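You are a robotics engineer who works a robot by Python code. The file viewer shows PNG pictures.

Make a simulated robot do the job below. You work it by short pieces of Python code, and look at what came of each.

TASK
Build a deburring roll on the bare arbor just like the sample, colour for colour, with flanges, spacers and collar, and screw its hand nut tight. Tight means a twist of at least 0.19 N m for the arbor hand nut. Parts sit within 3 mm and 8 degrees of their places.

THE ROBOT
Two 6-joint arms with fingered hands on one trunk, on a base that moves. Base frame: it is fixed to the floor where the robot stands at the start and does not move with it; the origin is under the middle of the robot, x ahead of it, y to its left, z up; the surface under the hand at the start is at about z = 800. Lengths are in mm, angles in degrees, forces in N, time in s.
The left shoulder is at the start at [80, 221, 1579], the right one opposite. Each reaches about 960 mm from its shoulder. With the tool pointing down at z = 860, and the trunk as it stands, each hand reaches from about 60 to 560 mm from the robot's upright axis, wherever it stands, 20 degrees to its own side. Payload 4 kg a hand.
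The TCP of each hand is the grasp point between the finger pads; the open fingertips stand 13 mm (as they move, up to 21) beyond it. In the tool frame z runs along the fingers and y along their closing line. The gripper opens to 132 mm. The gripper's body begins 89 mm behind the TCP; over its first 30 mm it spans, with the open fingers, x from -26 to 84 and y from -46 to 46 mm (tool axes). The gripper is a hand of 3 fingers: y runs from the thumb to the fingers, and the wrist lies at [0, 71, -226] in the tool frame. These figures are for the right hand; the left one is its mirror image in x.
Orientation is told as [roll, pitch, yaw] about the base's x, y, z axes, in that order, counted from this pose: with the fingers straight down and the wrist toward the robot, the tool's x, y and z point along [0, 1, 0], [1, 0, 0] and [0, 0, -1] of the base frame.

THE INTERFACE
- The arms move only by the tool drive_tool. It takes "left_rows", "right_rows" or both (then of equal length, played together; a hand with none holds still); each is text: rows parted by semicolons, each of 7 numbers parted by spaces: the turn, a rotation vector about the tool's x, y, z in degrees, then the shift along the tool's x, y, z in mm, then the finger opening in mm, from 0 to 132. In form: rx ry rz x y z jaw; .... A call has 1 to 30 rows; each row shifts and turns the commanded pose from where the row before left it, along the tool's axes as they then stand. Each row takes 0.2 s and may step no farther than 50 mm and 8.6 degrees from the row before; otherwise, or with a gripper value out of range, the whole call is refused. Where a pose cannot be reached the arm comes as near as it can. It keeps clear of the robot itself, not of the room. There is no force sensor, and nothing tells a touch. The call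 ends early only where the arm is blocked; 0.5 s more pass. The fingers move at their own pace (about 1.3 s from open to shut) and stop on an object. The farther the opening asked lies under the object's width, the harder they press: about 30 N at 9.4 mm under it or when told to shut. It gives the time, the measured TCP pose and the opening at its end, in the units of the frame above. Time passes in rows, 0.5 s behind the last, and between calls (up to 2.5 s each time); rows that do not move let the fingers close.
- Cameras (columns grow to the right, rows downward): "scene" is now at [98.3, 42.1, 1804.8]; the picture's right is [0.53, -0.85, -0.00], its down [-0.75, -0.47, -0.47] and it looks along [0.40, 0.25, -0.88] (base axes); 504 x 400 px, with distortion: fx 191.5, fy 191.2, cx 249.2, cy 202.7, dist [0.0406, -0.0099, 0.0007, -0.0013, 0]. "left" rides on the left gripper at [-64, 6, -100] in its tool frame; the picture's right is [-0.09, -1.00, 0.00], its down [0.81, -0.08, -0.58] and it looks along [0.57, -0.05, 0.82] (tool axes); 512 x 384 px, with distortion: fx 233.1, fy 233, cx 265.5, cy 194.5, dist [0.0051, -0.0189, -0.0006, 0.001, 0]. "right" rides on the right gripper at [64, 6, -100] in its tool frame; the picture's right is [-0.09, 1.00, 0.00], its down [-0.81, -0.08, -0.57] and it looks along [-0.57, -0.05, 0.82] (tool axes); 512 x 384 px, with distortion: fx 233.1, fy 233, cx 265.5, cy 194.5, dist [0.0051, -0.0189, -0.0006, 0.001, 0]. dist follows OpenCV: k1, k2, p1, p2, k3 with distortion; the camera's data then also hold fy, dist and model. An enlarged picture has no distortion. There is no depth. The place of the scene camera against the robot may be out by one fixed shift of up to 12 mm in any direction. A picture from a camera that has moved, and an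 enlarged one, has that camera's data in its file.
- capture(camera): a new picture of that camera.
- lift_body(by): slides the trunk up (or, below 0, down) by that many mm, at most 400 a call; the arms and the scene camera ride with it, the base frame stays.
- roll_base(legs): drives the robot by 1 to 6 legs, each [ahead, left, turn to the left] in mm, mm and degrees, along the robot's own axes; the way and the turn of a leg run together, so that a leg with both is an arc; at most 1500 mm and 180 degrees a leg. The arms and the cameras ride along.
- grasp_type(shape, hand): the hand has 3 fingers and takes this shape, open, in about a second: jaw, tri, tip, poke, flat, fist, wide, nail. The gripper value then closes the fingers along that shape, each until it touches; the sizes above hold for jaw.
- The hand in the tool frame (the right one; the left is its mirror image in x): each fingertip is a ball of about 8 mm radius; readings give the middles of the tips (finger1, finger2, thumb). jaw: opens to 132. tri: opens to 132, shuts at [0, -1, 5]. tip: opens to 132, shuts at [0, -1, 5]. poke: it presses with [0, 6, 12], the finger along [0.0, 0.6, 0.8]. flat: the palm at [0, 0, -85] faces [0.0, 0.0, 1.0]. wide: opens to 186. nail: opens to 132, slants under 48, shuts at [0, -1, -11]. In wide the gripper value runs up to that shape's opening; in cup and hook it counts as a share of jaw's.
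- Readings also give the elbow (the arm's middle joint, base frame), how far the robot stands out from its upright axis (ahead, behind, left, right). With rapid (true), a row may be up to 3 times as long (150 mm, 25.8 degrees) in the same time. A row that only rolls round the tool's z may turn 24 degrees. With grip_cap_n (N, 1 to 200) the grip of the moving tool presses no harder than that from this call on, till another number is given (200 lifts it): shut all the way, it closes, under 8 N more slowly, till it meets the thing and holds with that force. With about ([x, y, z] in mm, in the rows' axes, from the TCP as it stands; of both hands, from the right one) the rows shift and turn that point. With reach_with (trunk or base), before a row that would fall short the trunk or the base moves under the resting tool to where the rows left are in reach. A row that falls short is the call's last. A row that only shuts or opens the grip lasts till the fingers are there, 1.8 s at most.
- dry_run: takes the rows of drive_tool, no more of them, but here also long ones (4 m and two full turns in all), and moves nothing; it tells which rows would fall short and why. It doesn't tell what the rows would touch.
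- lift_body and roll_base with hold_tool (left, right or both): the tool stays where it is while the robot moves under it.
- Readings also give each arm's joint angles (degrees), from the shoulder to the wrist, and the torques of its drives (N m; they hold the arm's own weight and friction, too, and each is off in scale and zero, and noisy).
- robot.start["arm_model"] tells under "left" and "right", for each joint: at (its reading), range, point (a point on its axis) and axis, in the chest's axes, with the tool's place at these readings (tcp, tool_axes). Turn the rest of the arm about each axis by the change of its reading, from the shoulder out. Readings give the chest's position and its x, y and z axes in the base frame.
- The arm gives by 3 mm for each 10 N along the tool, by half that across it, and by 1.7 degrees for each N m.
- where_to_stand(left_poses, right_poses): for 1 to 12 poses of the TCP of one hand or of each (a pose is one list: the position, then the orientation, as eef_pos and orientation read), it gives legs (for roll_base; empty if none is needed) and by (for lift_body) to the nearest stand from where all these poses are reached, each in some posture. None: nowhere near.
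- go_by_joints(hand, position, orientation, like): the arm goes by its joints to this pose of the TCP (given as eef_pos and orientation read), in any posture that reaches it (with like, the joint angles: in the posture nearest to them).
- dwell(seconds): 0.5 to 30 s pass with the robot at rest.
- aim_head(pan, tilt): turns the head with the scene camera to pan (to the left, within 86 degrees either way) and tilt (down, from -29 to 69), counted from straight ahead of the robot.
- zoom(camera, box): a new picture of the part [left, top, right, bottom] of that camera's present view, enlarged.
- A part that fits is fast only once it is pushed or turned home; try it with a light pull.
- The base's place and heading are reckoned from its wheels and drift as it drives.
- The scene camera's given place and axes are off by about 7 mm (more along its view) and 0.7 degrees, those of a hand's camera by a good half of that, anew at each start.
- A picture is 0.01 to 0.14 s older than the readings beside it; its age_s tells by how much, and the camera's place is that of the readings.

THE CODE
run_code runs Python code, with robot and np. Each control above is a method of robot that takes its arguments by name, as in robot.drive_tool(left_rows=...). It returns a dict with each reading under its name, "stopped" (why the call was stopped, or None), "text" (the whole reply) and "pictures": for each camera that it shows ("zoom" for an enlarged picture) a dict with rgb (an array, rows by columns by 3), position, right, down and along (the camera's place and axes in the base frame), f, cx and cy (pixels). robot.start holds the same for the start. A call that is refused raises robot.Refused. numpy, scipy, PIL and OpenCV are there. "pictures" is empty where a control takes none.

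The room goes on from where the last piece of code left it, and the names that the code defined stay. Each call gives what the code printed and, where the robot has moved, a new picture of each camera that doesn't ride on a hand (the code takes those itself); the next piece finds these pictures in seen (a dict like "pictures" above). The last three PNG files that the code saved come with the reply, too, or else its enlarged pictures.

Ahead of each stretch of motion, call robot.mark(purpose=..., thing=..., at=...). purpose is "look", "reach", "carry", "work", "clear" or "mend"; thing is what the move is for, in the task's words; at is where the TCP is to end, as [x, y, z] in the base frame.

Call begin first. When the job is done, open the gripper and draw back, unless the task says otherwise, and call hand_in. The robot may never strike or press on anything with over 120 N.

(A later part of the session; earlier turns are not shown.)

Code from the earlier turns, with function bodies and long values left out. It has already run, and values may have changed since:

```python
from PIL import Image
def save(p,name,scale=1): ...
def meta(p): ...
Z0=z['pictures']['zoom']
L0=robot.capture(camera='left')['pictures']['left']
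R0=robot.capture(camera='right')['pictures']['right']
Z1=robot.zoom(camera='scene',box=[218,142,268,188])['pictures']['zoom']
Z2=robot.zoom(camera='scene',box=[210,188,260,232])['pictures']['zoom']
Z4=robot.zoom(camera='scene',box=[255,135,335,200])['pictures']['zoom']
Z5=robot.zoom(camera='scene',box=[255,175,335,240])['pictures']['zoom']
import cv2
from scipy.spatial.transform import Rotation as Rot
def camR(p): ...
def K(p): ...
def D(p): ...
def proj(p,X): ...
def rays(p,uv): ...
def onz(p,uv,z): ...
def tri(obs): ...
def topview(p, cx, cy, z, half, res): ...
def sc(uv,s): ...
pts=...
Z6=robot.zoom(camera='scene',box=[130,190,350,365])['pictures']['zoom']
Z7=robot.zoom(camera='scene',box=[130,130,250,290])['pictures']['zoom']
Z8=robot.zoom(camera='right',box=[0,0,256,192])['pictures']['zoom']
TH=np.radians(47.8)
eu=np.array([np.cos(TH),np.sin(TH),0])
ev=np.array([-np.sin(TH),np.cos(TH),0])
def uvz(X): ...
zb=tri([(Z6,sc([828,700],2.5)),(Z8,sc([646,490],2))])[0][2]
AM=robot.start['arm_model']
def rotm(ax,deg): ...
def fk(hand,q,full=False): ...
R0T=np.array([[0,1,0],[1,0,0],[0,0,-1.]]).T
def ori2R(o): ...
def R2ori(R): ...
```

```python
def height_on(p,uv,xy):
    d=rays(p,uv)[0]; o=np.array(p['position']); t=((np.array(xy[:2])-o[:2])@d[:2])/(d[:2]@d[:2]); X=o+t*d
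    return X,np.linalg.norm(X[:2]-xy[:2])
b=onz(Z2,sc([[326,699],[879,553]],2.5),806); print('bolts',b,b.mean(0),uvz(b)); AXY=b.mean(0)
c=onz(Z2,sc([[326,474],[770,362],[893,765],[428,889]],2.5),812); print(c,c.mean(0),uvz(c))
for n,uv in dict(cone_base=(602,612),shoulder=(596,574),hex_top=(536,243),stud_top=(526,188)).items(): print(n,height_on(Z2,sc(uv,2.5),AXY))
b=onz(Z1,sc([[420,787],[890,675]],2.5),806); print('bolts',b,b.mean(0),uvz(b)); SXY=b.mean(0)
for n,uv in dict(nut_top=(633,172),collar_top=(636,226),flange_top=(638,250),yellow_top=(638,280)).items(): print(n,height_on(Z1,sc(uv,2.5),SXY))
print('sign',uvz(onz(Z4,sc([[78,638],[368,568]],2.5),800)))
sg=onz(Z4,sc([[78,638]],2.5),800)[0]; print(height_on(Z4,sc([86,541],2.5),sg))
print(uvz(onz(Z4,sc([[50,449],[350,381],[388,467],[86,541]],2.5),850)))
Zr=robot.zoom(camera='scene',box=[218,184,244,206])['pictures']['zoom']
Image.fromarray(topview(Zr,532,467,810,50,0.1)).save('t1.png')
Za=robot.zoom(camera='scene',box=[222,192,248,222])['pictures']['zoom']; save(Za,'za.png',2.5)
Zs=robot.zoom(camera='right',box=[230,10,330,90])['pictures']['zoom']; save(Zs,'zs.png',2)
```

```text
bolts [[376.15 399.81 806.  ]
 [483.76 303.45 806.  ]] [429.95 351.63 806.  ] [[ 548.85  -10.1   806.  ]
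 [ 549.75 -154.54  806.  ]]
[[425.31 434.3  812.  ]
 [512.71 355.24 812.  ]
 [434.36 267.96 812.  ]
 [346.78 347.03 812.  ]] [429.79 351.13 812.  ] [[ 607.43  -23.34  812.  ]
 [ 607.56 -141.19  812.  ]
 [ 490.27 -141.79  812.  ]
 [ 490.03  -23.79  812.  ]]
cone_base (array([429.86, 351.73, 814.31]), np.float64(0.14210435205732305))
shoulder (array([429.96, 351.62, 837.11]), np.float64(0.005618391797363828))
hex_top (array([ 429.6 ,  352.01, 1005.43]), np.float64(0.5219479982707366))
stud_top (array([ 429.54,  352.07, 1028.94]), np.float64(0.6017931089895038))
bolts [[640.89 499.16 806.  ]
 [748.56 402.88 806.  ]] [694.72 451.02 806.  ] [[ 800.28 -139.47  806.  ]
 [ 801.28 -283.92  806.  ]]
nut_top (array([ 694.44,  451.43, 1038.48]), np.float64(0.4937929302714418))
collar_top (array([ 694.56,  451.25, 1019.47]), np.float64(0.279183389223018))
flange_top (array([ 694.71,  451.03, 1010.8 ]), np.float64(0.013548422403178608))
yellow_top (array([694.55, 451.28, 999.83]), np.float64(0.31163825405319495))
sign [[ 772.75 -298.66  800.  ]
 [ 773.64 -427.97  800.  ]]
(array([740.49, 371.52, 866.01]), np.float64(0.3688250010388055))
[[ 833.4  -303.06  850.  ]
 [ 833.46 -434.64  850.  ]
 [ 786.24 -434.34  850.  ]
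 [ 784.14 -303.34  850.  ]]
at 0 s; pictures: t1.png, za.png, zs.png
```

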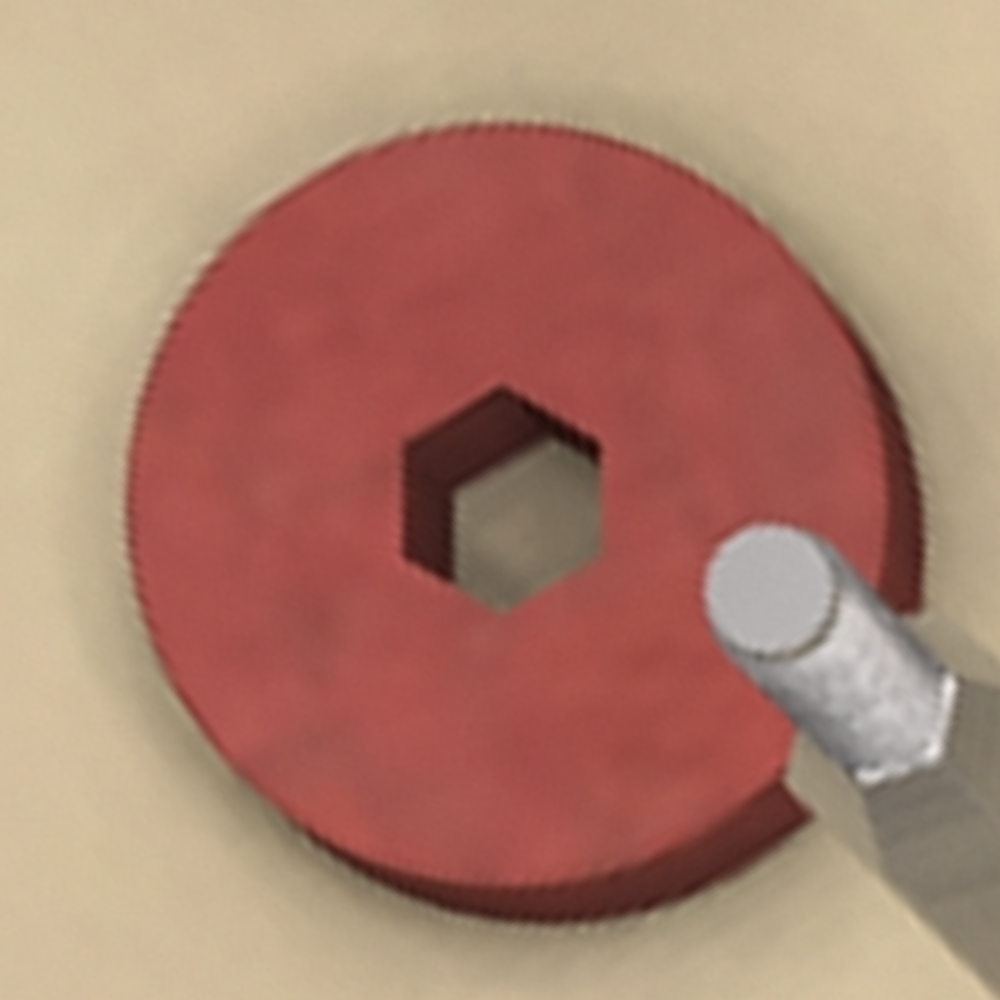

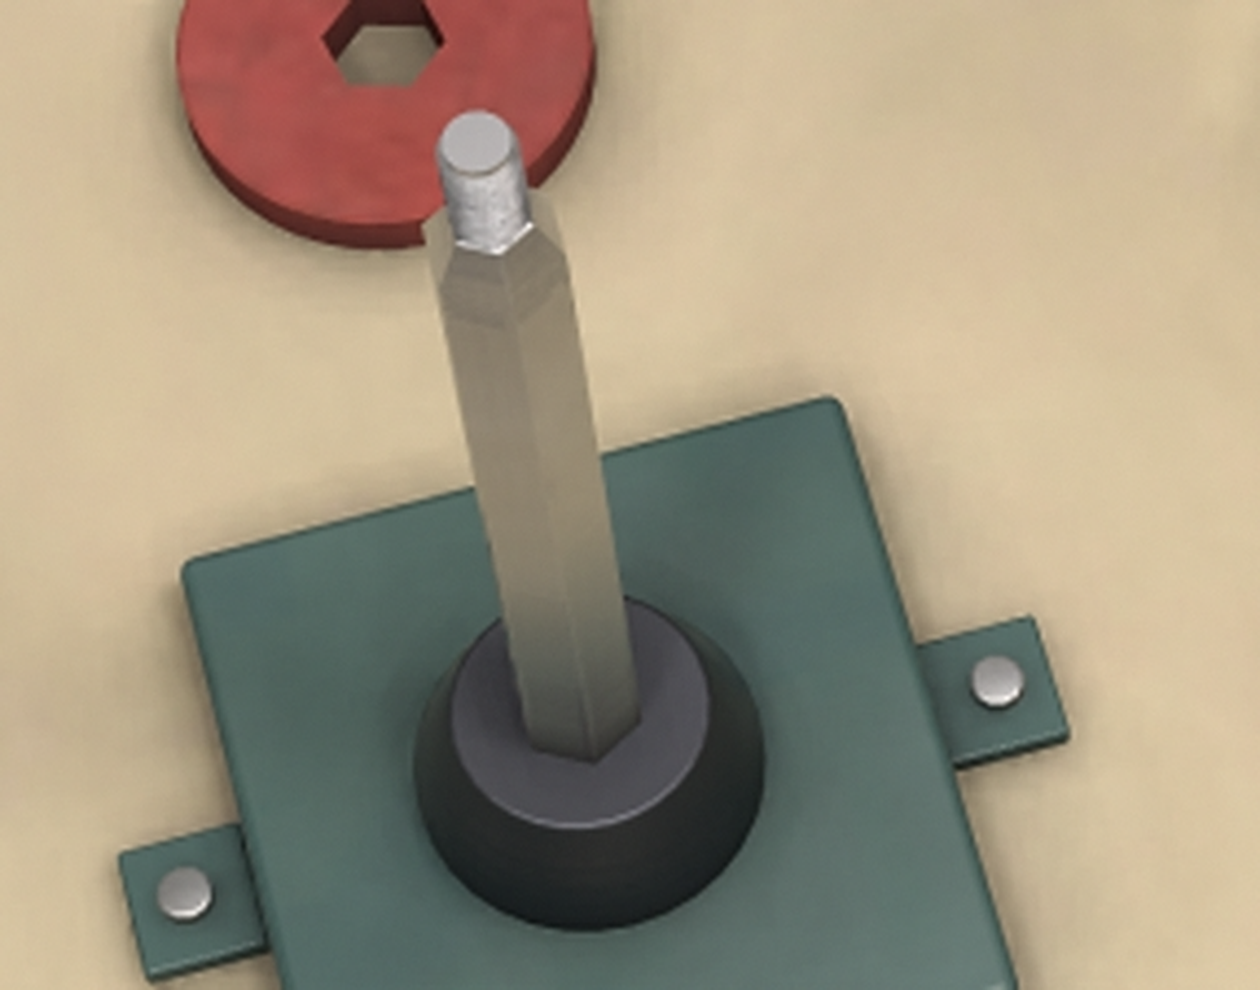

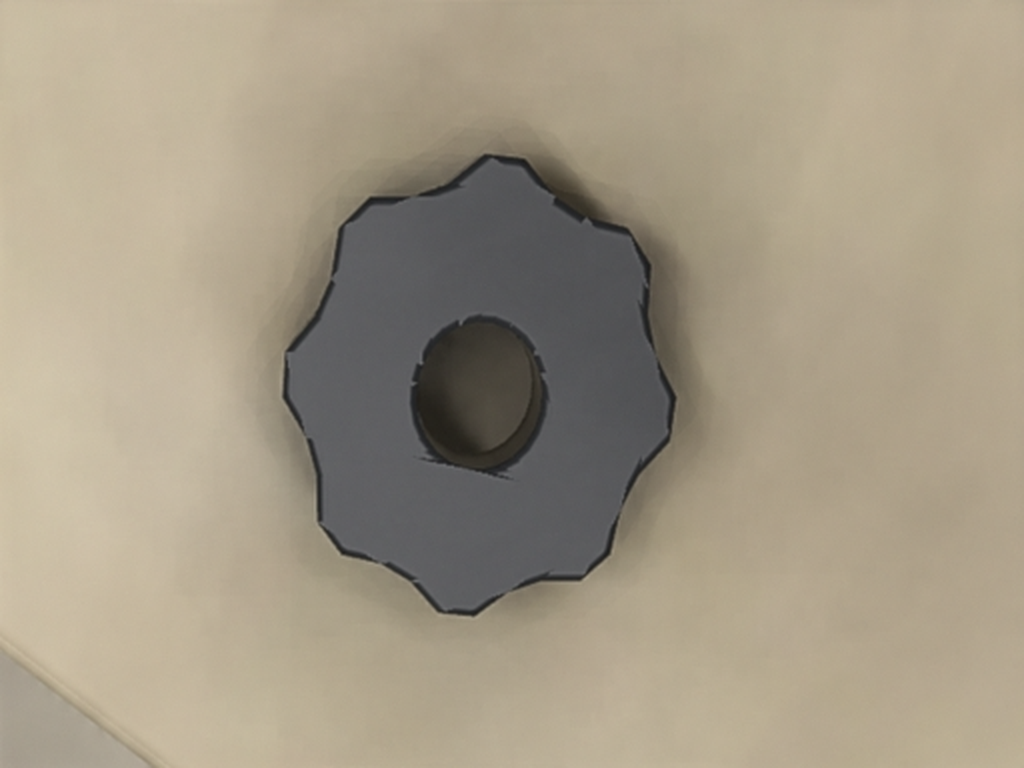

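```python
def zero_model(hand):
    m=AM[hand]; R=np.eye(3); t=np.zeros(3); P=[];A=[]
    for i in range(7):
        P.append(R@np.array(m['point'][i])+t); A.append(R@np.array(m['axis'][i]))
        if i==2: continue
        Ri=rotm(m['axis'][i],-m['at'][i]); p=np.array(m['point'][i]); t=t+R@(p-Ri@p); R=R@Ri
    T=R@np.array(m['tcp'])+t; RT=R@np.array(m['tool_axes']).T
    return np.array(P),np.array(A),T,RT
ZM={h:zero_model(h) for h in('left','right')}
for h in ZM: print(h,ZM[h][1],(ZM[h][0][5]-ZM[h][2])@ZM[h][3])
def Rz(a): a=np.radians(a); c,s=np.cos(a),np.sin(a); return np.array([[c,-s,0],[s,c,0],[0,0,1]])
def Ry(a): a=np.radians(a); c,s=np.cos(a),np.sin(a); return np.array([[c,0,s],[0,1,0],[-s,0,c]])
def Rx(a): a=np.radians(a); c,s=np.cos(a),np.sin(a); return np.array([[1,0,0],[0,c,-s],[0,s,c]])
def wrap(a): return (a+180)%360-180
def ik(hand,p,R):
    # p,R in the chest frame; gives list of (q,elbow,wrist,margin)
    P,A,T,RT=ZM[hand]; wl=(P[5]-T)@RT; W=p+R@wl; S=P[1]; d=W-S
    az=np.degrees(np.arctan2(d[1],d[0])); r=np.hypot(d[0],d[1]); a=(P[3]-P[1])[[0,2]]; b=(P[5]-P[3])[[0,2]]
    la,lb=np.linalg.norm(a),np.linalg.norm(b); L=np.hypot(r,d[2]); c=(L*L-la*la-lb*lb)/(2*la*lb)
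    if abs(c)>1: return []
    aa=np.degrees(np.arctan2(a[0],-a[1])); ab=np.degrees(np.arctan2(b[0],-b[1])); g=np.degrees(np.arccos(c))
    q4=g+aa-ab; al=np.degrees(np.arctan2(r,-d[2]))-np.degrees(np.arctan2(lb*np.sin(np.radians(g)),la+lb*c)); q2=al-aa
    q1=az*np.sign(A[0][2]); E=S+Rz(az)@np.array([la*np.sin(np.radians(al)),0,-la*np.cos(np.radians(al))])
    M=(Rz(az)@Ry(-(q2+q4))).T@R@RT.T
    out=[]
    b0=np.degrees(np.arccos(np.clip(M[2,2],-1,1)))
    for s in(1,-1):
        e1=np.degrees(np.arctan2(s*M[1,2],s*M[0,2])); e3=np.degrees(np.arctan2(s*M[2,1],-s*M[2,0]))
        q=np.array([q1,q2,0,q4,e1*np.sign(A[4][2]),s*b0*np.sign(A[5][1]),e3*np.sign(A[6][2])])
        rg=np.array(AM[hand]['range']); mg=np.minimum(q-rg[:,0],rg[:,1]-q); mg[2]=999; mg[3]=min(mg[3],q4-20)
        out.append((q,E,W,mg.min()))
    return out
for h in ZM: print(ik(h,np.array(AM[h]['tcp']),np.array(AM[h]['tool_axes']).T))
for h,pp in (('right',[400,-150,-500]),('right',[400,150,-300]),('right',[650,-200,-500])):
  print(pp)
  for yaw in range(-180,181,30):
    print(yaw,[(np.round(s[0]).astype(int).tolist(),round(s[3])) for s in ik(h,np.array(pp,float),ori2R([0,0,yaw]))])
```

```text
left [[-0. -0.  1.]
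 [ 0. -1. -0.]
 [ 0.  0.  0.]
 [ 0. -1. -0.]
 [-0. -0.  1.]
 [ 0. -1. -0.]
 [-0. -0.  1.]] [   0.01   70.72 -225.65]
right [[ 0.  0. -1.]
 [-0. -1. -0.]
 [ 0.  0.  0.]
 [-0. -1. -0.]
 [ 0.  0. -1.]
 [ 0. -1. -0.]
 [ 0.  0. -1.]] [  -0.01   70.69 -225.56]
[(array([  40.8 ,   31.92,    0.  ,   53.24,  -27.48, -114.78,  -45.71]), array([ 250.34,  369.45, -296.84]), array([ 506.01,  590.14, -362.4 ]), np.float64(0.21518754413159513)), (array([ 40.8 ,  31.92,   0.  ,  53.24, 152.52, 114.78, 134.29]), array([ 250.34,  369.45, -296.84]), array([ 506.01,  590.14, -362.4 ]), np.float64(0.21518754413159513))]
[(array([ -22.3 ,   40.26,    0.  ,   38.66,   15.67, -115.78,   24.34]), array([ 327.01, -120.1 , -260.8 ]), array([ 631.01,    4.6 , -362.8 ]), np.float64(-0.7811444329779391)), (array([ -22.3 ,   40.26,    0.  ,   38.66, -164.33,  115.78, -155.66]), array([ 327.01, -120.1 , -260.8 ]), array([ 631.01,    4.6 , -362.8 ]), np.float64(-0.7811444329779391))]
[400, -150, -500]
-180 [([-16, -16, 0, 128, -11, -74, -165], 7), ([-16, -16, 0, 128, 169, 74, 15], -5)]
-150 [([-8, -16, 0, 128, 14, -75, 159], 13), ([-8, -16, 0, 128, -166, 75, -21], -2)]
-120 [([-2, -12, 0, 125, 33, -89, 129], 22), ([-2, -12, 0, 125, -147, 89, -51], 17)]
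-90 [([0, -7, 0, 120, 43, -108, 106], 7), ([0, -7, 0, 120, -137, 108, -74], 7)]
-60 [([-2, -1, 0, 114, 44, -126, 85], -11), ([-2, -1, 0, 114, -136, 126, -95], -11)]
-30 [([-6, 3, 0, 110, 37, -141, 59], -26), ([-6, 3, 0, 110, -143, 141, -121], -26)]
0 [([-11, 5, 0, 107, 14, -151, 20], -36), ([-11, 5, 0, 107, -166, 151, -160], -36)]
30 [([-16, 5, 0, 108, -19, -150, -28], -35), ([-16, 5, 0, 108, 161, 150, 152], -35)]
60 [([-20, 2, 0, 110, -39, -139, -63], -24), ([-20, 2, 0, 110, 141, 139, 117], -24)]
90 [([-24, -2, 0, 115, -45, -123, -88], -8), ([-24, -2, 0, 115, 135, 123, 92], -8)]
120 [([-25, -7, 0, 121, -42, -105, -109], 10), ([-25, -7, 0, 121, 138, 105, 71], 10)]
150 [([-22, -13, 0, 126, -31, -86, -133], 21), ([-22, -13, 0, 126, 149, 86, 47], 15)]
180 [([-16, -16, 0, 128, -11, -74, -165], 7), ([-16, -16, 0, 128, 169, 74, 15], -5)]
[400, 150, -300]
-180 [([-56, 27, 0, 113, -35, -111, -146], 4), ([-56, 27, 0, 113, 145, 111, 34], 4)]
-150 [([-52, 25, 0, 118, -14, -104, -166], 6), ([-52, 25, 0, 118, 166, 104, 14], -2)]
-120 [([-47, 24, 0, 119, 9, -103, 172], 0), ([-47, 24, 0, 119, -171, 103, -8], -7)]
-90 [([-43, 26, 0, 115, 30, -109, 151], 6), ([-43, 26, 0, 115, -150, 109, -29], 6)]
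-60 [([-41, 30, 0, 108, 47, -119, 132], -4), ([-41, 30, 0, 108, -133, 119, -48], -4)]
-30 [([-41, 34, 0, 100, 57, -133, 112], -18), ([-41, 34, 0, 100, -123, 133, -68], -18)]
0 [([-43, 38, 0, 93, 59, -149, 91], -34), ([-43, 38, 0, 93, -121, 149, -89], -34)]
30 [([-47, 40, 0, 88, 41, -164, 53], -49), ([-47, 40, 0, 88, -139, 164, -127], -49)]
60 [([-50, 41, 0, 88, -29, -167, -35], -52), ([-50, 41, 0, 88, 151, 167, 145], -52)]
90 [([-54, 39, 0, 92, -57, -153, -83], -38), ([-54, 39, 0, 92, 123, 153, 97], -38)]
120 [([-56, 35, 0, 98, -58, -137, -107], -22), ([-56, 35, 0, 98, 122, 137, 73], -22)]
150 [([-57, 31, 0, 106, -50, -123, -126], -8), ([-57, 31, 0, 106, 130, 123, 54], -8)]
180 [([-56, 27, 0, 113, -35, -111, -146], 4), ([-56, 27, 0, 113, 145, 111, 34], 4)]
[650, -200, -500]
-180 [([-3, 20, 0, 87, -2, -67, -177], -5), ([-3, 20, 0, 87, 178, 67, 3], -14)]
-150 [([1, 22, 0, 84, 21, -72, 148], 24), ([1, 22, 0, 84, -159, 72, -32], 5)]
-120 [([4, 26, 0, 78, 36, -85, 119], 30), ([4, 26, 0, 78, -144, 85, -61], 20)]
-90 [([5, 32, 0, 67, 41, -101, 93], 14), ([5, 32, 0, 67, -139, 101, -87], 14)]
-60 [([4, 39, 0, 55, 36, -115, 66], 0), ([4, 39, 0, 55, -144, 115, -114], 0)]
-30 [([1, 45, 0, 44, 22, -124, 36], -9), ([1, 45, 0, 44, -158, 124, -144], -9)]
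0 [([-2, 48, 0, 39, 2, -127, 3], -12), ([-2, 48, 0, 39, -178, 127, -177], -14)]
30 [([-5, 46, 0, 43, -19, -125, -31], -10), ([-5, 46, 0, 43, 161, 125, 149], -10)]
60 [([-8, 40, 0, 54, -35, -116, -62], -1), ([-8, 40, 0, 54, 145, 116, 118], -1)]
90 [([-9, 33, 0, 66, -41, -103, -89], 12), ([-9, 33, 0, 66, 139, 103, 91], 12)]
120 [([-9, 27, 0, 76, -37, -87, -115], 28), ([-9, 27, 0, 76, 143, 87, 65], 21)]
150 [([-7, 22, 0, 84, -24, -73, -143], 29), ([-7, 22, 0, 84, 156, 73, 37], 8)]
180 [([-3, 20, 0, 87, -2, -67, -177], -5), ([-3, 20, 0, 87, 178, 67, 3], -14)]
at 0 s; pictures: none, as the robot has not moved
```

```python
PUV=dict(flB=(473,-518),flA=(787,-480),redA=(704,-80),redB=(961,-272),greenA=(493,-292),greenB=(822,-598),blueA=(671,-479),blueB=(477,-625),yellowA=(917,-109),yellowB=(639,-276),sp1=(544,-427),sp2=(695,-637),sp3=(894,-437),sp4=(457,74),sp5=(473,168),sp6=(589,-600),sp7=(670,108),collar=(930,-553),nut=(432,-398))
ARB=(549,-82); SAM=(801,-212)
def segd(a,b,c,z0,z1,n=14):
    t=np.linspace(0,1,n)[:,None]; X=a+(b-a)*t
    return np.min(np.sqrt((X[:,0]-c[0])**2+(X[:,1]-c[1])**2+(X[:,2]-np.clip(X[:,2],z0,z1))**2))
def evalpose(hand,st,p,yaw,ign_arb=False):
    u0,v0,hd,h=st; Rb=Rz(hd); c=np.array([u0,v0,h]); R=ori2R([0,0,yaw])
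    s=ik(hand,Rb.T@(np.array(p)-c),Rb.T@R)
    if not s: return -99,-99
    q,E,W,mg=s[0]; E=Rb@E+c; W=Rb@W+c; S=Rb@ZM[hand][0][1]+c
    cl=999
    sx=1 if hand=='right' else -1
    body=np.array(p)+R@[0,0,-115]; cam=np.array(p)+R@[64*sx,6,-105]
    for ob,r in ((SAM,40),)+(() if ign_arb else ((ARB,30),)):
        cl=min(cl,segd(S,E,ob,800,1010)-r-75,segd(E,W,ob,800,1010)-r-55,segd(W,body,ob,800,1010)-r-50,segd(cam,cam,ob,800,1010,2)-r-25)
    cl=min(cl,E[2]-75-815)
    return mg,cl
def yawrange(hand,st,p,sg,ign=False,mmin=4,cmin=15):
    return [y for y in range(60,205,5) if (lambda r:r[0]>=mmin and r[1]>=cmin)(evalpose(hand,st,p,sg*y,ign))]
def report(st,verbose=True,sgs=(-1,1)):
    tot={}
    for hand in('right','left'):
      for sg in sgs:
        a=sorted(set(yawrange(hand,st,(*ARB,1065),sg,True))&set(yawrange(hand,st,(*ARB,950),sg,True)))
        if verbose: print(hand,sg,'arbor',(a[0],a[-1]) if a else None)
        for k,v in PUV.items():
            y=yawrange(hand,st,(*v,813),sg)
            tot[hand,sg,k]=(y[0],y[-1]) if y and a else None
    if verbose:
        for k in PUV: print(k.ljust(8),[tot[h,s,k] for h in('right','left') for s in sgs])
    return tot
report((280,-220,0,1400)); report((320,-200,0,1450));
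```

```text
right -1 arbor (75, 160)
right 1 arbor (200, 200)
left -1 arbor None
left 1 arbor None
flB      [(120, 200), (60, 200), None, None]
flA      [(80, 200), (70, 200), None, None]
redA     [(85, 145), None, None, None]
redB     [(90, 155), None, None, None]
greenA   [(60, 200), (130, 200), None, None]
greenB   [(85, 185), (60, 200), None, None]
blueA    [(90, 200), (75, 200), None, None]
blueB    [(140, 200), (60, 200), None, None]
yellowA  [None, None, None, None]
yellowB  [(60, 200), (110, 200), None, None]
sp1      [(80, 200), (90, 200), None, None]
sp2      [(110, 200), (60, 200), None, None]
sp3      [(60, 200), (60, 200), None, None]
sp4      [(80, 200), (135, 200), None, None]
sp5      [(60, 185), (175, 200), None, None]
sp6      [(115, 200), (60, 200), None, None]
sp7      [(60, 190), (170, 170), None, None]
collar   [(75, 200), (60, 200), None, None]
nut      [(60, 200), (120, 200), None, None]
right -1 arbor (60, 170)
right 1 arbor (190, 200)
left -1 arbor None
left 1 arbor None
flB      [(125, 200), (60, 200), None, None]
flA      [(75, 200), (60, 200), None, None]
redA     [(85, 145), None, None, None]
redB     [(80, 155), None, None, None]
greenA   [(60, 200), (125, 200), None, None]
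greenB   [(75, 190), (60, 200), None, None]
blueA    [(85, 200), (60, 200), None, None]
blueB    [(140, 200), (60, 200), None, None]
yellowA  [None, (145, 150), None, None]
yellowB  [(60, 200), (100, 200), None, None]
sp1      [(75, 200), (70, 200), None, None]
sp2      [(105, 200), (60, 200), None, None]
sp3      [(60, 200), (60, 200), None, None]
sp4      [(80, 200), (120, 200), None, None]
sp5      [(60, 175), (185, 200), None, None]
sp6      [(115, 200), (60, 200), None, None]
sp7      [(60, 195), (165, 180), None, None]
collar   [(80, 185), (60, 200), None, None]
nut      [(60, 125), (120, 135), None, None]
at 0 s; pictures: none, as the robot has not moved
```

```python
import itertools,time
LEFTP=['sp4','sp5','sp7','yellowA']
def best(hand,st,p,ign=False,sg=None):
    sg=sg or (-1 if hand=='right' else 1)
    v=[]
    for y in range(70,171,10):
        mg,cl=evalpose(hand,st,p,sg*y+st[2],ign); v.append(min(mg,cl/3))
    return np.array(v)
def win(v,n): return max(min(v[i:i+n]) for i in range(len(v)-n+1))
t0=time.time(); res=[]
for st in itertools.product((170,210,250),(-260,-200,-140,-80),(-15,0,15),(1330,1400,1470)):
    sc_={}
    for h in('left','right'): sc_['arb'+h]=win(np.minimum(best(h,st,(*ARB,1065),True),best(h,st,(*ARB,960),True)),3)
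    for k,v in PUV.items():
        hs=['left'] if k in LEFTP else (['left','right'] if k in('redA','redB') else ['right'])
        sc_[k]=max(win(best(h,st,(*v,813)),3 if k[:3] in('red','yel','gre','blu') else 2) for h in hs)
    o=sorted(sc_.items(),key=lambda x:x[1]); res.append((sum(min(x[1],8) for x in o),st,[(a,round(b)) for a,b in o[:5]]))
    if time.time()-t0>50: print('cut',st); break
for r in sorted(res,reverse=True)[:15]: print(r)
```

```text
(np.float64(150.28728224965326), (250, -80, 0, 1400), [('arbright', -1), ('arbleft', -1), ('blueB', 8), ('redB', 10), ('redA', 14)])
(np.float64(149.62477728415843), (250, -140, 0, 1400), [('arbleft', -6), ('arbright', 3), ('blueB', 10), ('redA', 11), ('redB', 11)])
(np.float64(147.70878047061998), (250, -260, 0, 1400), [('arbleft', -12), ('yellowA', 7), ('arbright', 8), ('redA', 10), ('redB', 11)])
(np.float64(146.6708565153863), (250, -200, 0, 1400), [('arbleft', -10), ('arbright', 4), ('yellowA', 9), ('redA', 11), ('redB', 12)])
(np.float64(144.08240355508113), (250, -260, 15, 1400), [('arbleft', -5), ('blueB', 0), ('arbright', 6), ('yellowA', 7), ('redA', 9)])
(np.float64(141.90036223709433), (210, -140, 0, 1400), [('redB', -4), ('arbleft', -2), ('arbright', 4), ('collar', 7), ('redA', 10)])
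(np.float64(138.69336804796356), (250, -200, 15, 1400), [('blueB', -4), ('arbleft', -2), ('arbright', 4), ('nut', 5), ('flB', 9)])
(np.float64(133.00388789747063), (210, -140, 0, 1330), [('arbleft', -10), ('arbright', -5), ('blueB', 5), ('yellowA', 7), ('nut', 8)])
(np.float64(130.882829781776), (210, -80, 0, 1330), [('arbright', -8), ('arbleft', -8), ('blueB', 3), ('redB', 7), ('nut', 9)])
(np.float64(129.42274995929435), (210, -260, 0, 1330), [('arbleft', -13), ('yellowA', -3), ('arbright', 2), ('nut', 9), ('redB', 10)])
(np.float64(128.75249453704367), (210, -200, 0, 1330), [('arbleft', -12), ('arbright', -2), ('yellowA', -1), ('nut', 7), ('sp4', 9)])
(np.float64(127.4161681781269), (170, -140, 0, 1330), [('arbleft', -7), ('arbright', -3), ('redB', -3), ('collar', 5), ('yellowA', 8)])
(np.float64(122.44796688540411), (250, -200, -15, 1400), [('arbleft', -16), ('redB', -4), ('yellowA', 3), ('sp5', 5), ('arbright', 7)])
(np.float64(122.2694532859319), (250, -80, 0, 1330), [('arbright', -10), ('arbleft', -9), ('blueB', -1), ('nut', 7), ('sp4', 7)])
(np.float64(121.98105118673148), (250, -140, -15, 1400), [('arbleft', -13), ('redB', -5), ('collar', -1), ('arbright', 5), ('redA', 9)])
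at 0 s; pictures: none, as the robot has not moved
```

```python
def rng(hand,st,p,ign=False,mmin=3):
    sg=-1 if hand=='right' else 1
    y=[y for y in range(40,215,5) if (lambda r:r[0]>=mmin and r[1]>=15)(evalpose(hand,st,p,sg*y+st[2],ign))]
    if not y: return None
    out=[[y[0],y[0]]]
    for a in y[1:]:
        if a-out[-1][1]>5: out.append([a,a])
        else: out[-1][1]=a
    return out
def rep(st):
    print('STAND',st)
    for h in('right','left'): print(h,'arbor',rng(h,st,(*ARB,1060),True),rng(h,st,(*ARB,960),True))
    for k,v in PUV.items():
        hs=['left'] if k in LEFTP else (['left','right'] if k in('redA','redB') else ['right'])
        print('  ',k,[(h,rng(h,st,(*v,813))) for h in hs])
for st in [(250,-140,0,1460),(280,-120,0,1450),(220,-130,0,1460)]: rep(st)
```

```text
STAND (250, -140, 0, 1460)
right arbor [[70, 115], [145, 190]] [[45, 115], [140, 210]]
left arbor [[85, 90], [200, 200]] [[65, 135], [155, 210]]
   flB [('right', [[115, 210]])]
   flA [('right', [[55, 185], [205, 210]])]
   redA [('left', [[40, 120]]), ('right', [[85, 135]])]
   redB [('left', None), ('right', [[145, 160]])]
   greenA [('right', [[45, 150], [165, 210]])]
   greenB [('right', [[95, 195]])]
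   blueA [('right', [[80, 190], [210, 210]])]
   blueB [('right', [[125, 210]])]
   yellowA [('left', [[110, 155], [170, 185]])]
   yellowB [('right', [[50, 155], [175, 210]])]
   sp1 [('right', [[85, 190], [205, 210]])]
   sp2 [('right', [[85, 205]])]
   sp3 [('right', [[95, 180], [195, 210]])]
   sp4 [('left', [[65, 175], [185, 210]])]
   sp5 [('left', [[100, 205]])]
   sp6 [('right', [[105, 210]])]
   sp7 [('left', [[70, 175], [195, 210]])]
   collar [('right', [[160, 190], [205, 210]])]
   nut [('right', [[85, 195], [205, 210]])]
STAND (280, -120, 0, 1450)
right arbor [[70, 110], [140, 180]] [[45, 115], [140, 205]]
left arbor None [[60, 125], [150, 210]]
   flB [('right', [[125, 210]])]
   flA [('right', [[70, 190], [205, 210]])]
   redA [('left', [[40, 130]]), ('right', [[85, 135]])]
   redB [('left', None), ('right', [[105, 155]])]
   greenA [('right', [[50, 155], [165, 210]])]
   greenB [('right', [[70, 200]])]
   blueA [('right', [[90, 195], [210, 210]])]
   blueB [('right', [[135, 210]])]
   yellowA [('left', [[85, 150], [170, 185]])]
   yellowB [('right', [[55, 160], [175, 210]])]
   sp1 [('right', [[95, 195], [210, 210]])]
   sp2 [('right', [[95, 210]])]
   sp3 [('right', [[70, 180], [200, 210]])]
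   sp4 [('left', [[55, 160], [170, 210]])]
   sp5 [('left', [[100, 205]])]
   sp6 [('right', [[115, 210]])]
   sp7 [('left', [[70, 175], [190, 210]])]
   collar [('right', [[135, 190], [210, 210]])]
   nut [('right', [[105, 210]])]
STAND (220, -130, 0, 1460)
right arbor [[70, 120], [150, 195]] [[50, 120], [145, 210]]
left arbor [[90, 130], [165, 205]] [[65, 135], [155, 210]]
   flB [('right', [[110, 210]])]
   flA [('right', [[40, 185], [205, 210]])]
   redA [('left', [[40, 120]]), ('right', [[85, 135]])]
   redB [('left', None), ('right', None)]
   greenA [('right', [[50, 155], [170, 210]])]
   greenB [('right', [[120, 195]])]
   blueA [('right', [[80, 190], [210, 210]])]
   blueB [('right', [[120, 210]])]
   yellowA [('left', None)]
   yellowB [('right', [[50, 160], [175, 210]])]
   sp1 [('right', [[85, 190], [205, 210]])]
   sp2 [('right', [[60, 205]])]
   sp3 [('right', [[125, 180], [195, 210]])]
   sp4 [('left', [[60, 170], [180, 210]])]
   sp5 [('left', [[90, 195], [210, 210]])]
   sp6 [('right', [[100, 210]])]
   sp7 [('left', [[65, 175], [190, 210]])]
   collar [('right', None)]
   nut [('right', [[85, 190], [205, 210]])]
at 0 s; pictures: none, as the robot has not moved
```

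```python
from scipy.spatial.transform import Slerp
from scipy.interpolate import PchipInterpolator
CMD={'left':[np.array([441.9,592.6,986.1]),ori2R([0,0,0]),132.],'right':[np.array([566.6,9.2,986.1]),ori2R([0,0,0]),132.]}
def yawof(R): return R2ori(R)[2]
def smooth_path(pts,rad):
    # pts: n x k polyline (x,y,z,yaw,open); corners rounded by quadratic Beziers; dense samples
    pts=np.array(pts,float); out=[pts[0]]
    rad=np.broadcast_to(rad,(max(len(pts)-2,0),))
    for i in range(1,len(pts)-1):
        a,b,c=pts[i-1:i+2]; la=max(np.linalg.norm((b-a)[:3]),1e-6); lc=max(np.linalg.norm((c-b)[:3]),1e-6)
        fa=min(rad[i-1]/la,0.5 if i>1 else 0.9); fc=min(rad[i-1]/lc,0.5 if i<len(pts)-2 else 0.9)
        p0=b+(a-b)*fa; p2=b+(c-b)*fc
        out+=list(np.linspace(out[-1],p0,30)[1:])
        for t in np.linspace(0,1,20)[1:]: out.append((1-t)**2*p0+2*t*(1-t)*b+t*t*p2)
    out+=list(np.linspace(out[-1],pts[-1],30)[1:]); return np.array(out)
def plan(hand,wps,vmax=45,wmax=8.2,rad=40,n=None,ease=(2,2.5)):
    # wps: (x,y,z,yaw,open); yaw is unwrapped by the caller against the present yaw
    p,R,o=CMD[hand]; y0=YAW[hand]
    P=smooth_path([[*p,y0,o]]+[list(w) for w in wps],rad); d=np.diff(P,axis=0)
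    s=np.r_[0,np.cumsum(np.maximum(np.linalg.norm(d[:,:3],axis=1)/vmax,np.abs(d[:,3])/wmax)+1e-9)]
    a,b=ease; N=n or max(1,int(np.ceil(s[-1]+(a+b)/2)))
    t=(np.arange(N*20)+.5)/20; v=np.minimum(1,np.minimum(t/max(a,1e-6),(N-t)/max(b,1e-6))); c=np.cumsum(v)[19::20]; c=c/c[-1]*s[-1]
    return np.stack([np.interp(c,s,P[:,k]) for k in range(5)],1)
YAW={'left':0.,'right':0.}
def torows(hand,path):
    p,R,o=CMD[hand]; rows=[]
    for w in path:
        R2=ori2R([0,0,w[3]]); rv=np.degrees(Rot.from_matrix(R.T@R2).as_rotvec()); dp=R.T@(w[:3]-p)
        rows.append(' '.join('%.3f'%x for x in (*rv,*dp,np.clip(w[4],0,132)))); p,R=w[:3],R2
    return rows
BASE=dict(xy=np.zeros(2),hd=0.,h=1578.2)
def chk(hand,path,h=None):
    Rb=Rz(BASE['hd']); c=np.array([*BASE['xy'],h or BASE['h']])+Rb@[4,2,0]; out=[]
    for w in path:
        s=ik(hand,Rb.T@(w[:3]-c),Rb.T@ori2R([0,0,w[3]]))
        out.append(np.r_[w[:4],s[0][0][[0,1,3,4,5,6]],s[0][3]] if s else np.r_[w[:4],[np.nan]*7])
    return np.array(out)
pr=plan('right',[(545,-90,985,-55,120),(400,-280,1030,-125,100),(260,-370,1060,-165,96)],rad=80)
pl=plan('left',[(400,560,990,75,120),(330,380,1080,150,96)],rad=80,n=len(pr))
print(chk('right',pr).round(0)); print(chk('left',pl).round(0))
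r=robot.dry_run(right_rows=';'.join(torows('right',pr)),left_rows=';'.join(torows('left',pl))); print(r)
```

```text
[[ 566.    6.  986.   -2.  -22.   41.   37.   17. -115.   26.    0.]
 [ 563.   -5.  986.   -8.  -20.   38.   42.   20. -116.   31.   -1.]
 [ 560.  -20.  986.  -16.  -18.   34.   49.   24. -116.   38.   -1.]
 [ 556.  -34.  986.  -24.  -16.   31.   54.   27. -115.   45.   -0.]
 [ 552.  -49.  986.  -32.  -14.   28.   60.   31. -114.   52.    1.]
 [ 546.  -65.  987.  -40.  -12.   25.   65.   33. -113.   59.    2.]
 [ 539.  -81.  988.  -48.  -10.   21.   70.   36. -111.   65.    4.]
 [ 531.  -98.  990.  -56.   -7.   18.   75.   38. -110.   71.    5.]
 [ 521. -116.  993.  -64.   -5.   14.   81.   39. -108.   77.    7.]
 [ 509. -136.  996.  -72.   -2.   11.   86.   40. -106.   82.    9.]
 [ 494. -157. 1001.  -80.    1.    7.   92.   41. -104.   87.   11.]
 [ 478. -178. 1006.  -87.    4.    3.   97.   41. -102.   92.   13.]
 [ 461. -200. 1011.  -95.    7.   -0.  102.   41. -100.   96.   15.]
 [ 445. -221. 1016. -103.   11.   -4.  107.   41.  -98.  100.   17.]
 [ 427. -243. 1021. -111.   15.   -7.  111.   40.  -97.  104.   18.]
 [ 408. -263. 1027. -119.   19.  -10.  115.   40.  -95.  107.   20.]
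 [ 386. -283. 1032. -127.   24.  -14.  119.   39.  -93.  110.   22.]
 [ 363. -302. 1038. -135.   29.  -17.  122.   38.  -92.  112.   23.]
 [ 337. -321. 1044. -143.   35.  -20.  126.   38.  -91.  114.   21.]
 [ 309. -339. 1050. -151.   42.  -23.  129.   38.  -90.  114.   18.]
 [ 282. -356. 1055. -159.   49.  -26.  132.   38.  -90.  115.   15.]
 [ 266. -366. 1059. -163.   54.  -27.  133.   38.  -90.  115.   14.]
 [ 260. -370. 1060. -165.   56.  -27.  133.   38.  -91.  115.   14.]]
[[ 441.  592.  986.    2.   41.   33.   51.  -26. -115.  -44.    0.]
 [ 438.  589.  986.    7.   41.   33.   51.  -24. -117.  -39.   -2.]
 [ 434.  586.  987.   14.   42.   33.   52.  -20. -119.  -32.   -4.]
 [ 430.  583.  988.   22.   43.   32.   53.  -16. -122.  -25.   -7.]
 [ 425.  578.  989.   29.   44.   31.   54.  -11. -124.  -18.   -9.]
 [ 421.  574.  990.   36.   45.   30.   56.   -7. -126.  -11.  -11.]
 [ 417.  569.  991.   43.   46.   29.   58.   -2. -127.   -3.  -12.]
 [ 412.  564.  993.   51.   46.   28.   61.    4. -129.    5.  -14.]
 [ 408.  557.  995.   58.   47.   26.   64.    9. -129.   14.  -14.]
 [ 403.  550.  998.   65.   48.   24.   68.   14. -129.   22.  -14.]
 [ 398.  543. 1001.   72.   49.   22.   72.   19. -129.   31.  -14.]
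 [ 393.  534. 1004.   80.   50.   19.   76.   24. -128.   40.  -13.]
 [ 387.  524. 1009.   87.   50.   16.   81.   29. -127.   48.  -12.]
 [ 382.  512. 1014.   94.   51.   13.   86.   33. -126.   57.  -11.]
 [ 375.  497. 1022.  101.   51.   10.   91.   37. -123.   65.   -8.]
 [ 369.  480. 1030.  108.   51.    6.   97.   40. -121.   73.   -6.]
 [ 362.  462. 1039.  116.   50.    3.  103.   42. -118.   81.   -3.]
 [ 355.  445. 1047.  123.   50.   -1.  109.   43. -114.   89.    1.]
 [ 349.  428. 1056.  130.   49.   -5.  114.   43. -111.   96.    4.]
 [ 342.  410. 1065.  137.   48.   -8.  119.   42. -107.  103.    8.]
 [ 335.  394. 1073.  144.   47.  -12.  124.   41. -102.  110.   13.]
 [ 331.  383. 1078.  149.   46.  -14.  127.   40. -100.  114.   15.]
 [ 330.  380. 1080.  150.   46.  -15.  128.   39.  -99.  115.   16.]]
{'stopped': None, 'text': 'left hand would fall short: row 2, 3, 4, 5, 6, 7, 8, 9, 10, 11, 12, 13, 14, 15, 16, 17, 18, 19, 20, 21, 22 (row 2: joint 5 at its end (1 is at the shoulder); short by 4.0 mm and 5.0 degrees; another posture of the arm reaches the last pose; with reach_with the robot looks for a place from which the rows are in reach)\nright hand would fall short: row 2, 4 (row 2: joint 5 at its end (1 is at the shoulder); short by 11.0 mm and 6.0 degrees; another posture of the arm reaches the last pose; with reach_with the robot looks for a place from which the rows are in reach)\nleft fingertips at the last pose, as now bent (base frame): [[271.0, 427.0, 1076.0], [259.0, 406.0, 1076.0], [394.0, 342.0, 1077.0]]\nright fingertips at the last pose, as now bent (base frame): [[191.0, -403.0, 1056.0], [184.0, -380.0, 1056.0], [331.0, -353.0, 1057.0]]', 'left hand would fall short': 'row 2, 3, 4, 5, 6, 7, 8, 9, 10, 11, 12, 13, 14, 15, 16, 17, 18, 19, 20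, 21, 22 (row 2: joint 5 at its end (1 is at the shoulder); short by 4.0 mm and 5.0 degrees; another posture of the arm reaches the last pose; with reach_with the robot looks for a place from which the rows are in reach)', 'right hand would fall short': 'row 2, 4 (row 2: joint 5 at its end (1 is at the shoulder); short by 11.0 mm and 6.0 degrees; another posture of the arm reaches the last pose; with reach_with the robot looks for a place from which the rows are in reach)', 'left fingertips at the last pose, as now bent (base frame)': [[271.0, 427.0, 1076.0], [259.0, 406.0, 1076.0], [394.0, 342.0, 1077.0]], 'right fingertips at the last pose, as now bent (base frame)': [[191.0, -403.0, 1056.0], [184.0, -380.0, 1056.0], [331.0, -353.0, 1057.0]], 'pictures': {}}
at 0 s; pictures: scene
```

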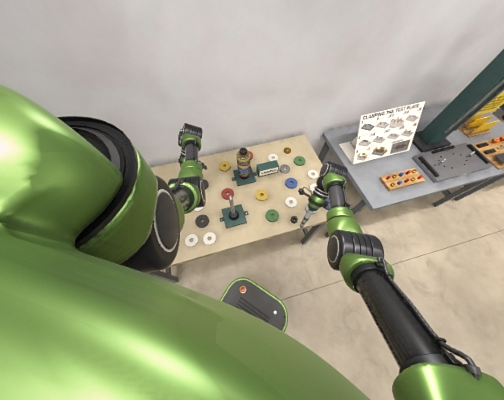

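```python
def pose_rows(hand,poses):
    p,R,o=CMD[hand]; rows=[]
    for (p2,R2,o2) in poses:
        rv=np.degrees(Rot.from_matrix(R.T@R2).as_rotvec()); dp=R.T@(p2-p)
        rows.append(np.r_[rv,dp,np.clip(o2,0,132)]); p,R=p2,R2
    return np.array(rows)
def txt(rows): return ';'.join(' '.join('%.3f'%x for x in r) for r in rows)
def P2poses(path): return [(w[:3].copy(),ori2R([0,0,w[3]]),w[4]) for w in path]
def ease(N,a=2,b=2.5):
    t=(np.arange(N*20)+.5)/20; v=np.minimum(1,np.minimum(t/a,(N-t)/b)); c=np.cumsum(v)[19::20]; return c/c[-1]
def jointpath(hand,pt,yaw,o,N,bulge=0):
    c=np.array([4,2,1578.2]); p,R,o0=CMD[hand]; Rt=ori2R([0,0,yaw])
    q0=ik(hand,p-c,R)[0][0]; q1=ik(hand,np.array(pt)-c,Rt)[0][0]
    pa,Ra=fk(hand,q0); pb,Rb=fk(hand,q1); out=[]
    ea=Rot.from_matrix(R@Ra.T).as_rotvec(); eb=Rot.from_matrix(Rt@Rb.T).as_rotvec()
    for s in ease(N):
        q=q0+(q1-q0)*s; q[5]+=bulge*min(1,4*s)*(1-s); pp,RR=fk(hand,q)
        out.append((pp+(1-s)*(p-pa)+s*(np.array(pt)-pb),Rot.from_rotvec((1-s)*ea+s*eb).as_matrix()@RR,o0+(o-o0)*s))
    print(hand,q0,q1)
    return out
PR=jointpath('right',(236,-392,940),-165,96,23,4); PL=jointpath('left',(370,480,1000),160,104,23,4)
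for h,P in(('right',PR),('left',PL)):
    rr=pose_rows(h,P); print(np.linalg.norm(rr[:,:3],axis=1).max(),np.linalg.norm(rr[:,3:6],axis=1).max())
    print(np.array([np.r_[p,R2ori(R)] for p,R,o in P[::2]]).round(0))
r=robot.dry_run(right_rows=txt(pose_rows('right',PR)),left_rows=txt(pose_rows('left',PL))); print(r['text'])
S0=robot.start['pictures']['scene']
print('grey table',uvz(onz(S0,[[372,208],[324,131]],800)))
```

```text
right [ -22.45   41.75    0.     35.26   15.56 -114.19   24.02] [ 64.89 -26.19   0.   112.49  40.06 -80.76  95.36]
left [  40.66   32.63    0.     51.34  -27.32 -114.05  -45.15] [ 51.68  -3.12   0.   103.14  37.83 -86.09 110.45]
8.13910907549767 41.536990708481405
[[ 570.   -0.  982.   -0.   -1.   -2.]
 [ 583.  -67.  957.   -0.   -4.  -16.]
 [ 583. -144.  933.    0.   -7.  -32.]
 [ 564. -216.  914.    1.   -9.  -48.]
 [ 530. -280.  901.    2.   -9.  -64.]
 [ 486. -331.  893.    2.   -9.  -80.]
 [ 436. -369.  890.    2.   -9.  -96.]
 [ 383. -393.  892.    3.   -7. -112.]
 [ 333. -405.  900.    2.   -6. -128.]
 [ 287. -405.  913.    2.   -4. -143.]
 [ 249. -397.  931.    1.   -1. -159.]
 [ 236. -392.  940.    0.    0. -165.]]
8.474769328653007 19.20571412566493
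[[ 444.  595.  984.    1.   -1.    1.]
 [ 453.  608.  975.    7.   -9.   12.]
 [ 458.  621.  971.   10.  -18.   24.]
 [ 454.  628.  970.    9.  -25.   39.]
 [ 443.  629.  971.    6.  -30.   57.]
 [ 429.  624.  972.   -0.  -32.   76.]
 [ 412.  611.  974.   -6.  -31.   95.]
 [ 396.  592.  975.  -10.  -26.  112.]
 [ 383.  565.  978.  -11.  -19.  128.]
 [ 374.  532.  983.   -9.  -11.  142.]
 [ 370.  496.  994.   -3.   -3.  155.]
 [ 370.  480. 1000.    0.    0.  160.]]
every row is in reach
left fingertips at the last pose, as now bent (base frame): [[304.0, 517.0, 996.0], [296.0, 494.0, 996.0], [440.0, 454.0, 997.0]]
right fingertips at the last pose, as now bent (base frame): [[167.0, -425.0, 936.0], [160.0, -402.0, 936.0], [307.0, -375.0, 937.0]]
grey table [[ 382.21 -863.84  800.  ]
 [1032.72 -881.1   800.  ]]
at 0 s; pictures: scene
```

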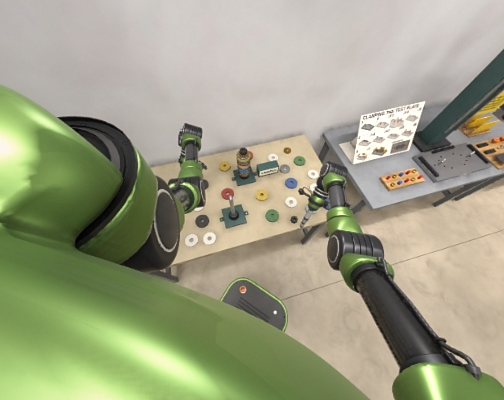

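```python
MOUNT={'right':np.array([64,6,-100.]),'left':np.array([-64,6,-100.])}
def mountR(hand):
    p,pos=(R0,[0,0.1,-0.1]) if hand=='right' else (L0,[0,0.1,0])
    return ori2R(pos).T@camR(p).T
LOG=[]
def show(r,hands=('right','left')):
    print('t',r['t'],'stopped',r['stopped'],'chest',r['chest position'],'base',r['robot x, y, heading'])
    for h in hands:
        p=np.array(r[h+'_eef_pos']); print(h,'pos',p,'ori',r[h+'_orientation'],'w',r[h+'_gripper_width'],'| meas-cmd',p-CMD[h][0],'q',r[h+'_joint angles'])
    BASE['h']=r['chest position'][2]
def go(right=None,left=None,**kw):
    n=max(len(x) for x in(right,left) if x is not None); P={}
    for h,x in(('right',right),('left',left)):
        if x is not None: P[h]=list(x)+[x[-1]]*(n-len(x))
    for i in range(0,n,30):
        a={h+'_rows':txt(pose_rows(h,P[h][i:i+30])) for h in P}
        r=robot.drive_tool(**a,**kw)
        for h in P:
            e=P[h][i:i+30][-1]; CMD[h]=[np.array(e[0],float),e[1].copy(),float(e[2])]; YAW[h]=YAW[h]+wrap(yawof(e[1])-YAW[h]) if abs(wrap(yawof(e[1])-YAW[h]))<170 else YAW[h]+wrap(yawof(e[1])-YAW[h])
        LOG.append(({h:[CMD[h][0].copy(),CMD[h][1].copy(),CMD[h][2]] for h in CMD},{k:v for k,v in r.items() if k!='pictures'}))
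        if r['stopped']: print('STOPPED',r['stopped'],r['text']); break
    global last; last=r
    return r
robot.mark(purpose='reach',thing='flange',at=[701,2,940])
r=go(PR,PL); show(r); print(r['text']); print(r['pictures'].keys())
for h in('right','left'):
    c=robot.capture(camera=h)['pictures'][h]; print(h,c['position'],CMD[h][0]+CMD[h][1]@MOUNT[h])
```

```text
t 6.0 stopped None chest [1.0, 0.3, 1579.3] base [-1.2, 1.1, -0.1]
right pos [ 234.2 -393.8  940.2] ori [-0.2, -0.3, -164.8] w 94.6 | meas-cmd [-1.8 -1.8  0.2] q [66.0, -25.7, 0.0, 112.4, 39.8, -81.8, 94.7]
left pos [ 370.5  478.9 1001. ] ori [0.1, -0.1, 160.0] w 103.9 | meas-cmd [ 0.5 -1.1  1. ] q [51.8, -3.3, 0.0, 103.8, 37.7, -86.8, 110.8]
t: 6.0
left_eef_pos: [370.5, 478.9, 1001.0]
left_orientation: [0.1, -0.1, 160.0]
left_gripper_width: 103.9
left_shape: jaw
left_fingertips: [[-12.2, 59.6, 5.1], [11.9, 60.3, 5.2], [0.3, -60.8, 3.4]]
left_joint angles: [51.8, -3.3, 0.0, 103.8, 37.7, -86.8, 110.8]
left_joint torques: [0.16, 8.05, 0.71, 7.66, 0.42, 0.13, -0.04]
left_elbow: [91.7, 233.2, 1204.2]
right_eef_pos: [234.2, -393.8, 940.2]
right_orientation: [-0.2, -0.3, -164.8]
right_gripper_width: 94.6
right_shape: jaw
right_fingertips: [[11.8, 55.9, 4.8], [-12.0, 55.7, 5.2], [0.3, -57.2, 4.0]]
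right_joint angles: [66.0, -25.7, 0.0, 112.4, 39.8, -81.8, 94.7]
right_joint torques: [-0.07, 2.83, -2.2, 3.52, 0.69, 0.05, 0.01]
right_elbow: [29.5, -104.0, 1222.9]
left joints allow a turn about the tool's z of: [40.0, -50.0]
right joints allow a turn about the tool's z of: [30.0, -50.0]
trunk travel left (down, up): [-831.0, 9.0]
robot x, y, heading: [-1.2, 1.1, -0.1]
stands out: [446.0, 290.0, 569.0, 484.0]
chest position: [1.0, 0.3, 1579.3]
chest axes: [[1.0, 0.0, -0.0009], [0.0, 1.0, -0.0005], [0.0009, 0.0005, 1.0]]
head pan, tilt: [31.9, 61.9]
dict_keys([])
right [ 244.6 -458.6 1040.1] [ 246.77 -455.37 1040.  ]
left [ 386.   541.4 1100.6] [ 386.25  542.19 1100.  ]
at 6 s; pictures: scene
```

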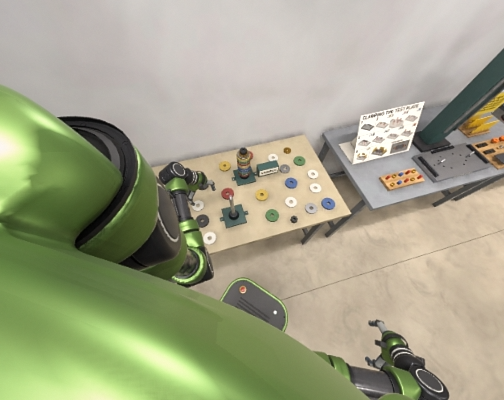

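```python
ZA=robot.zoom(camera='scene',box=[250,135,355,235])['pictures']['zoom']; save(ZA,'za.png',2)
r=robot.roll_base(legs=[[279,-19,47.9]]); print(r['text'])
```

```text
t: 8.7
left_eef_pos: [144.9, 685.3, 1001.6]
left_orientation: [0.0, 0.0, -151.7]
left_gripper_width: 103.9
left_shape: jaw
left_fingertips: [[-12.2, 59.6, 5.1], [11.9, 60.3, 5.2], [0.3, -60.8, 3.4]]
left_joint angles: [52.0, -3.4, 0.0, 103.9, 37.8, -86.9, 110.6]
left_joint torques: [-0.83, 8.92, 0.82, 7.16, 0.35, 0.33, 0.06]
left_elbow: [144.4, 316.4, 1202.0]
right_eef_pos: [707.6, 4.5, 940.9]
right_orientation: [-0.1, 0.0, -116.5]
right_gripper_width: 94.6
right_shape: jaw
right_fingertips: [[11.8, 55.9, 4.8], [-12.0, 55.7, 5.2], [0.3, -57.2, 4.0]]
right_joint angles: [66.1, -25.8, 0.0, 112.4, 39.8, -81.9, 94.6]
right_joint torques: [-1.18, 2.56, -2.65, 3.95, 0.45, 0.16, 0.05]
right_elbow: [352.0, 47.1, 1225.3]
trunk travel left (down, up): [-831.0, 9.0]
robot x, y, heading: [259.1, 89.4, 48.2]
stands out: [443.0, 290.0, 569.0, 485.0]
chest position: [256.1, 94.0, 1577.9]
chest axes: [[0.6658, 0.7461, 0.0006], [-0.7461, 0.6658, -0.0004], [-0.0007, -0.0002, 1.0]]
head pan, tilt: [31.9, 61.9]
at 9 s; pictures: scene, za.png
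```

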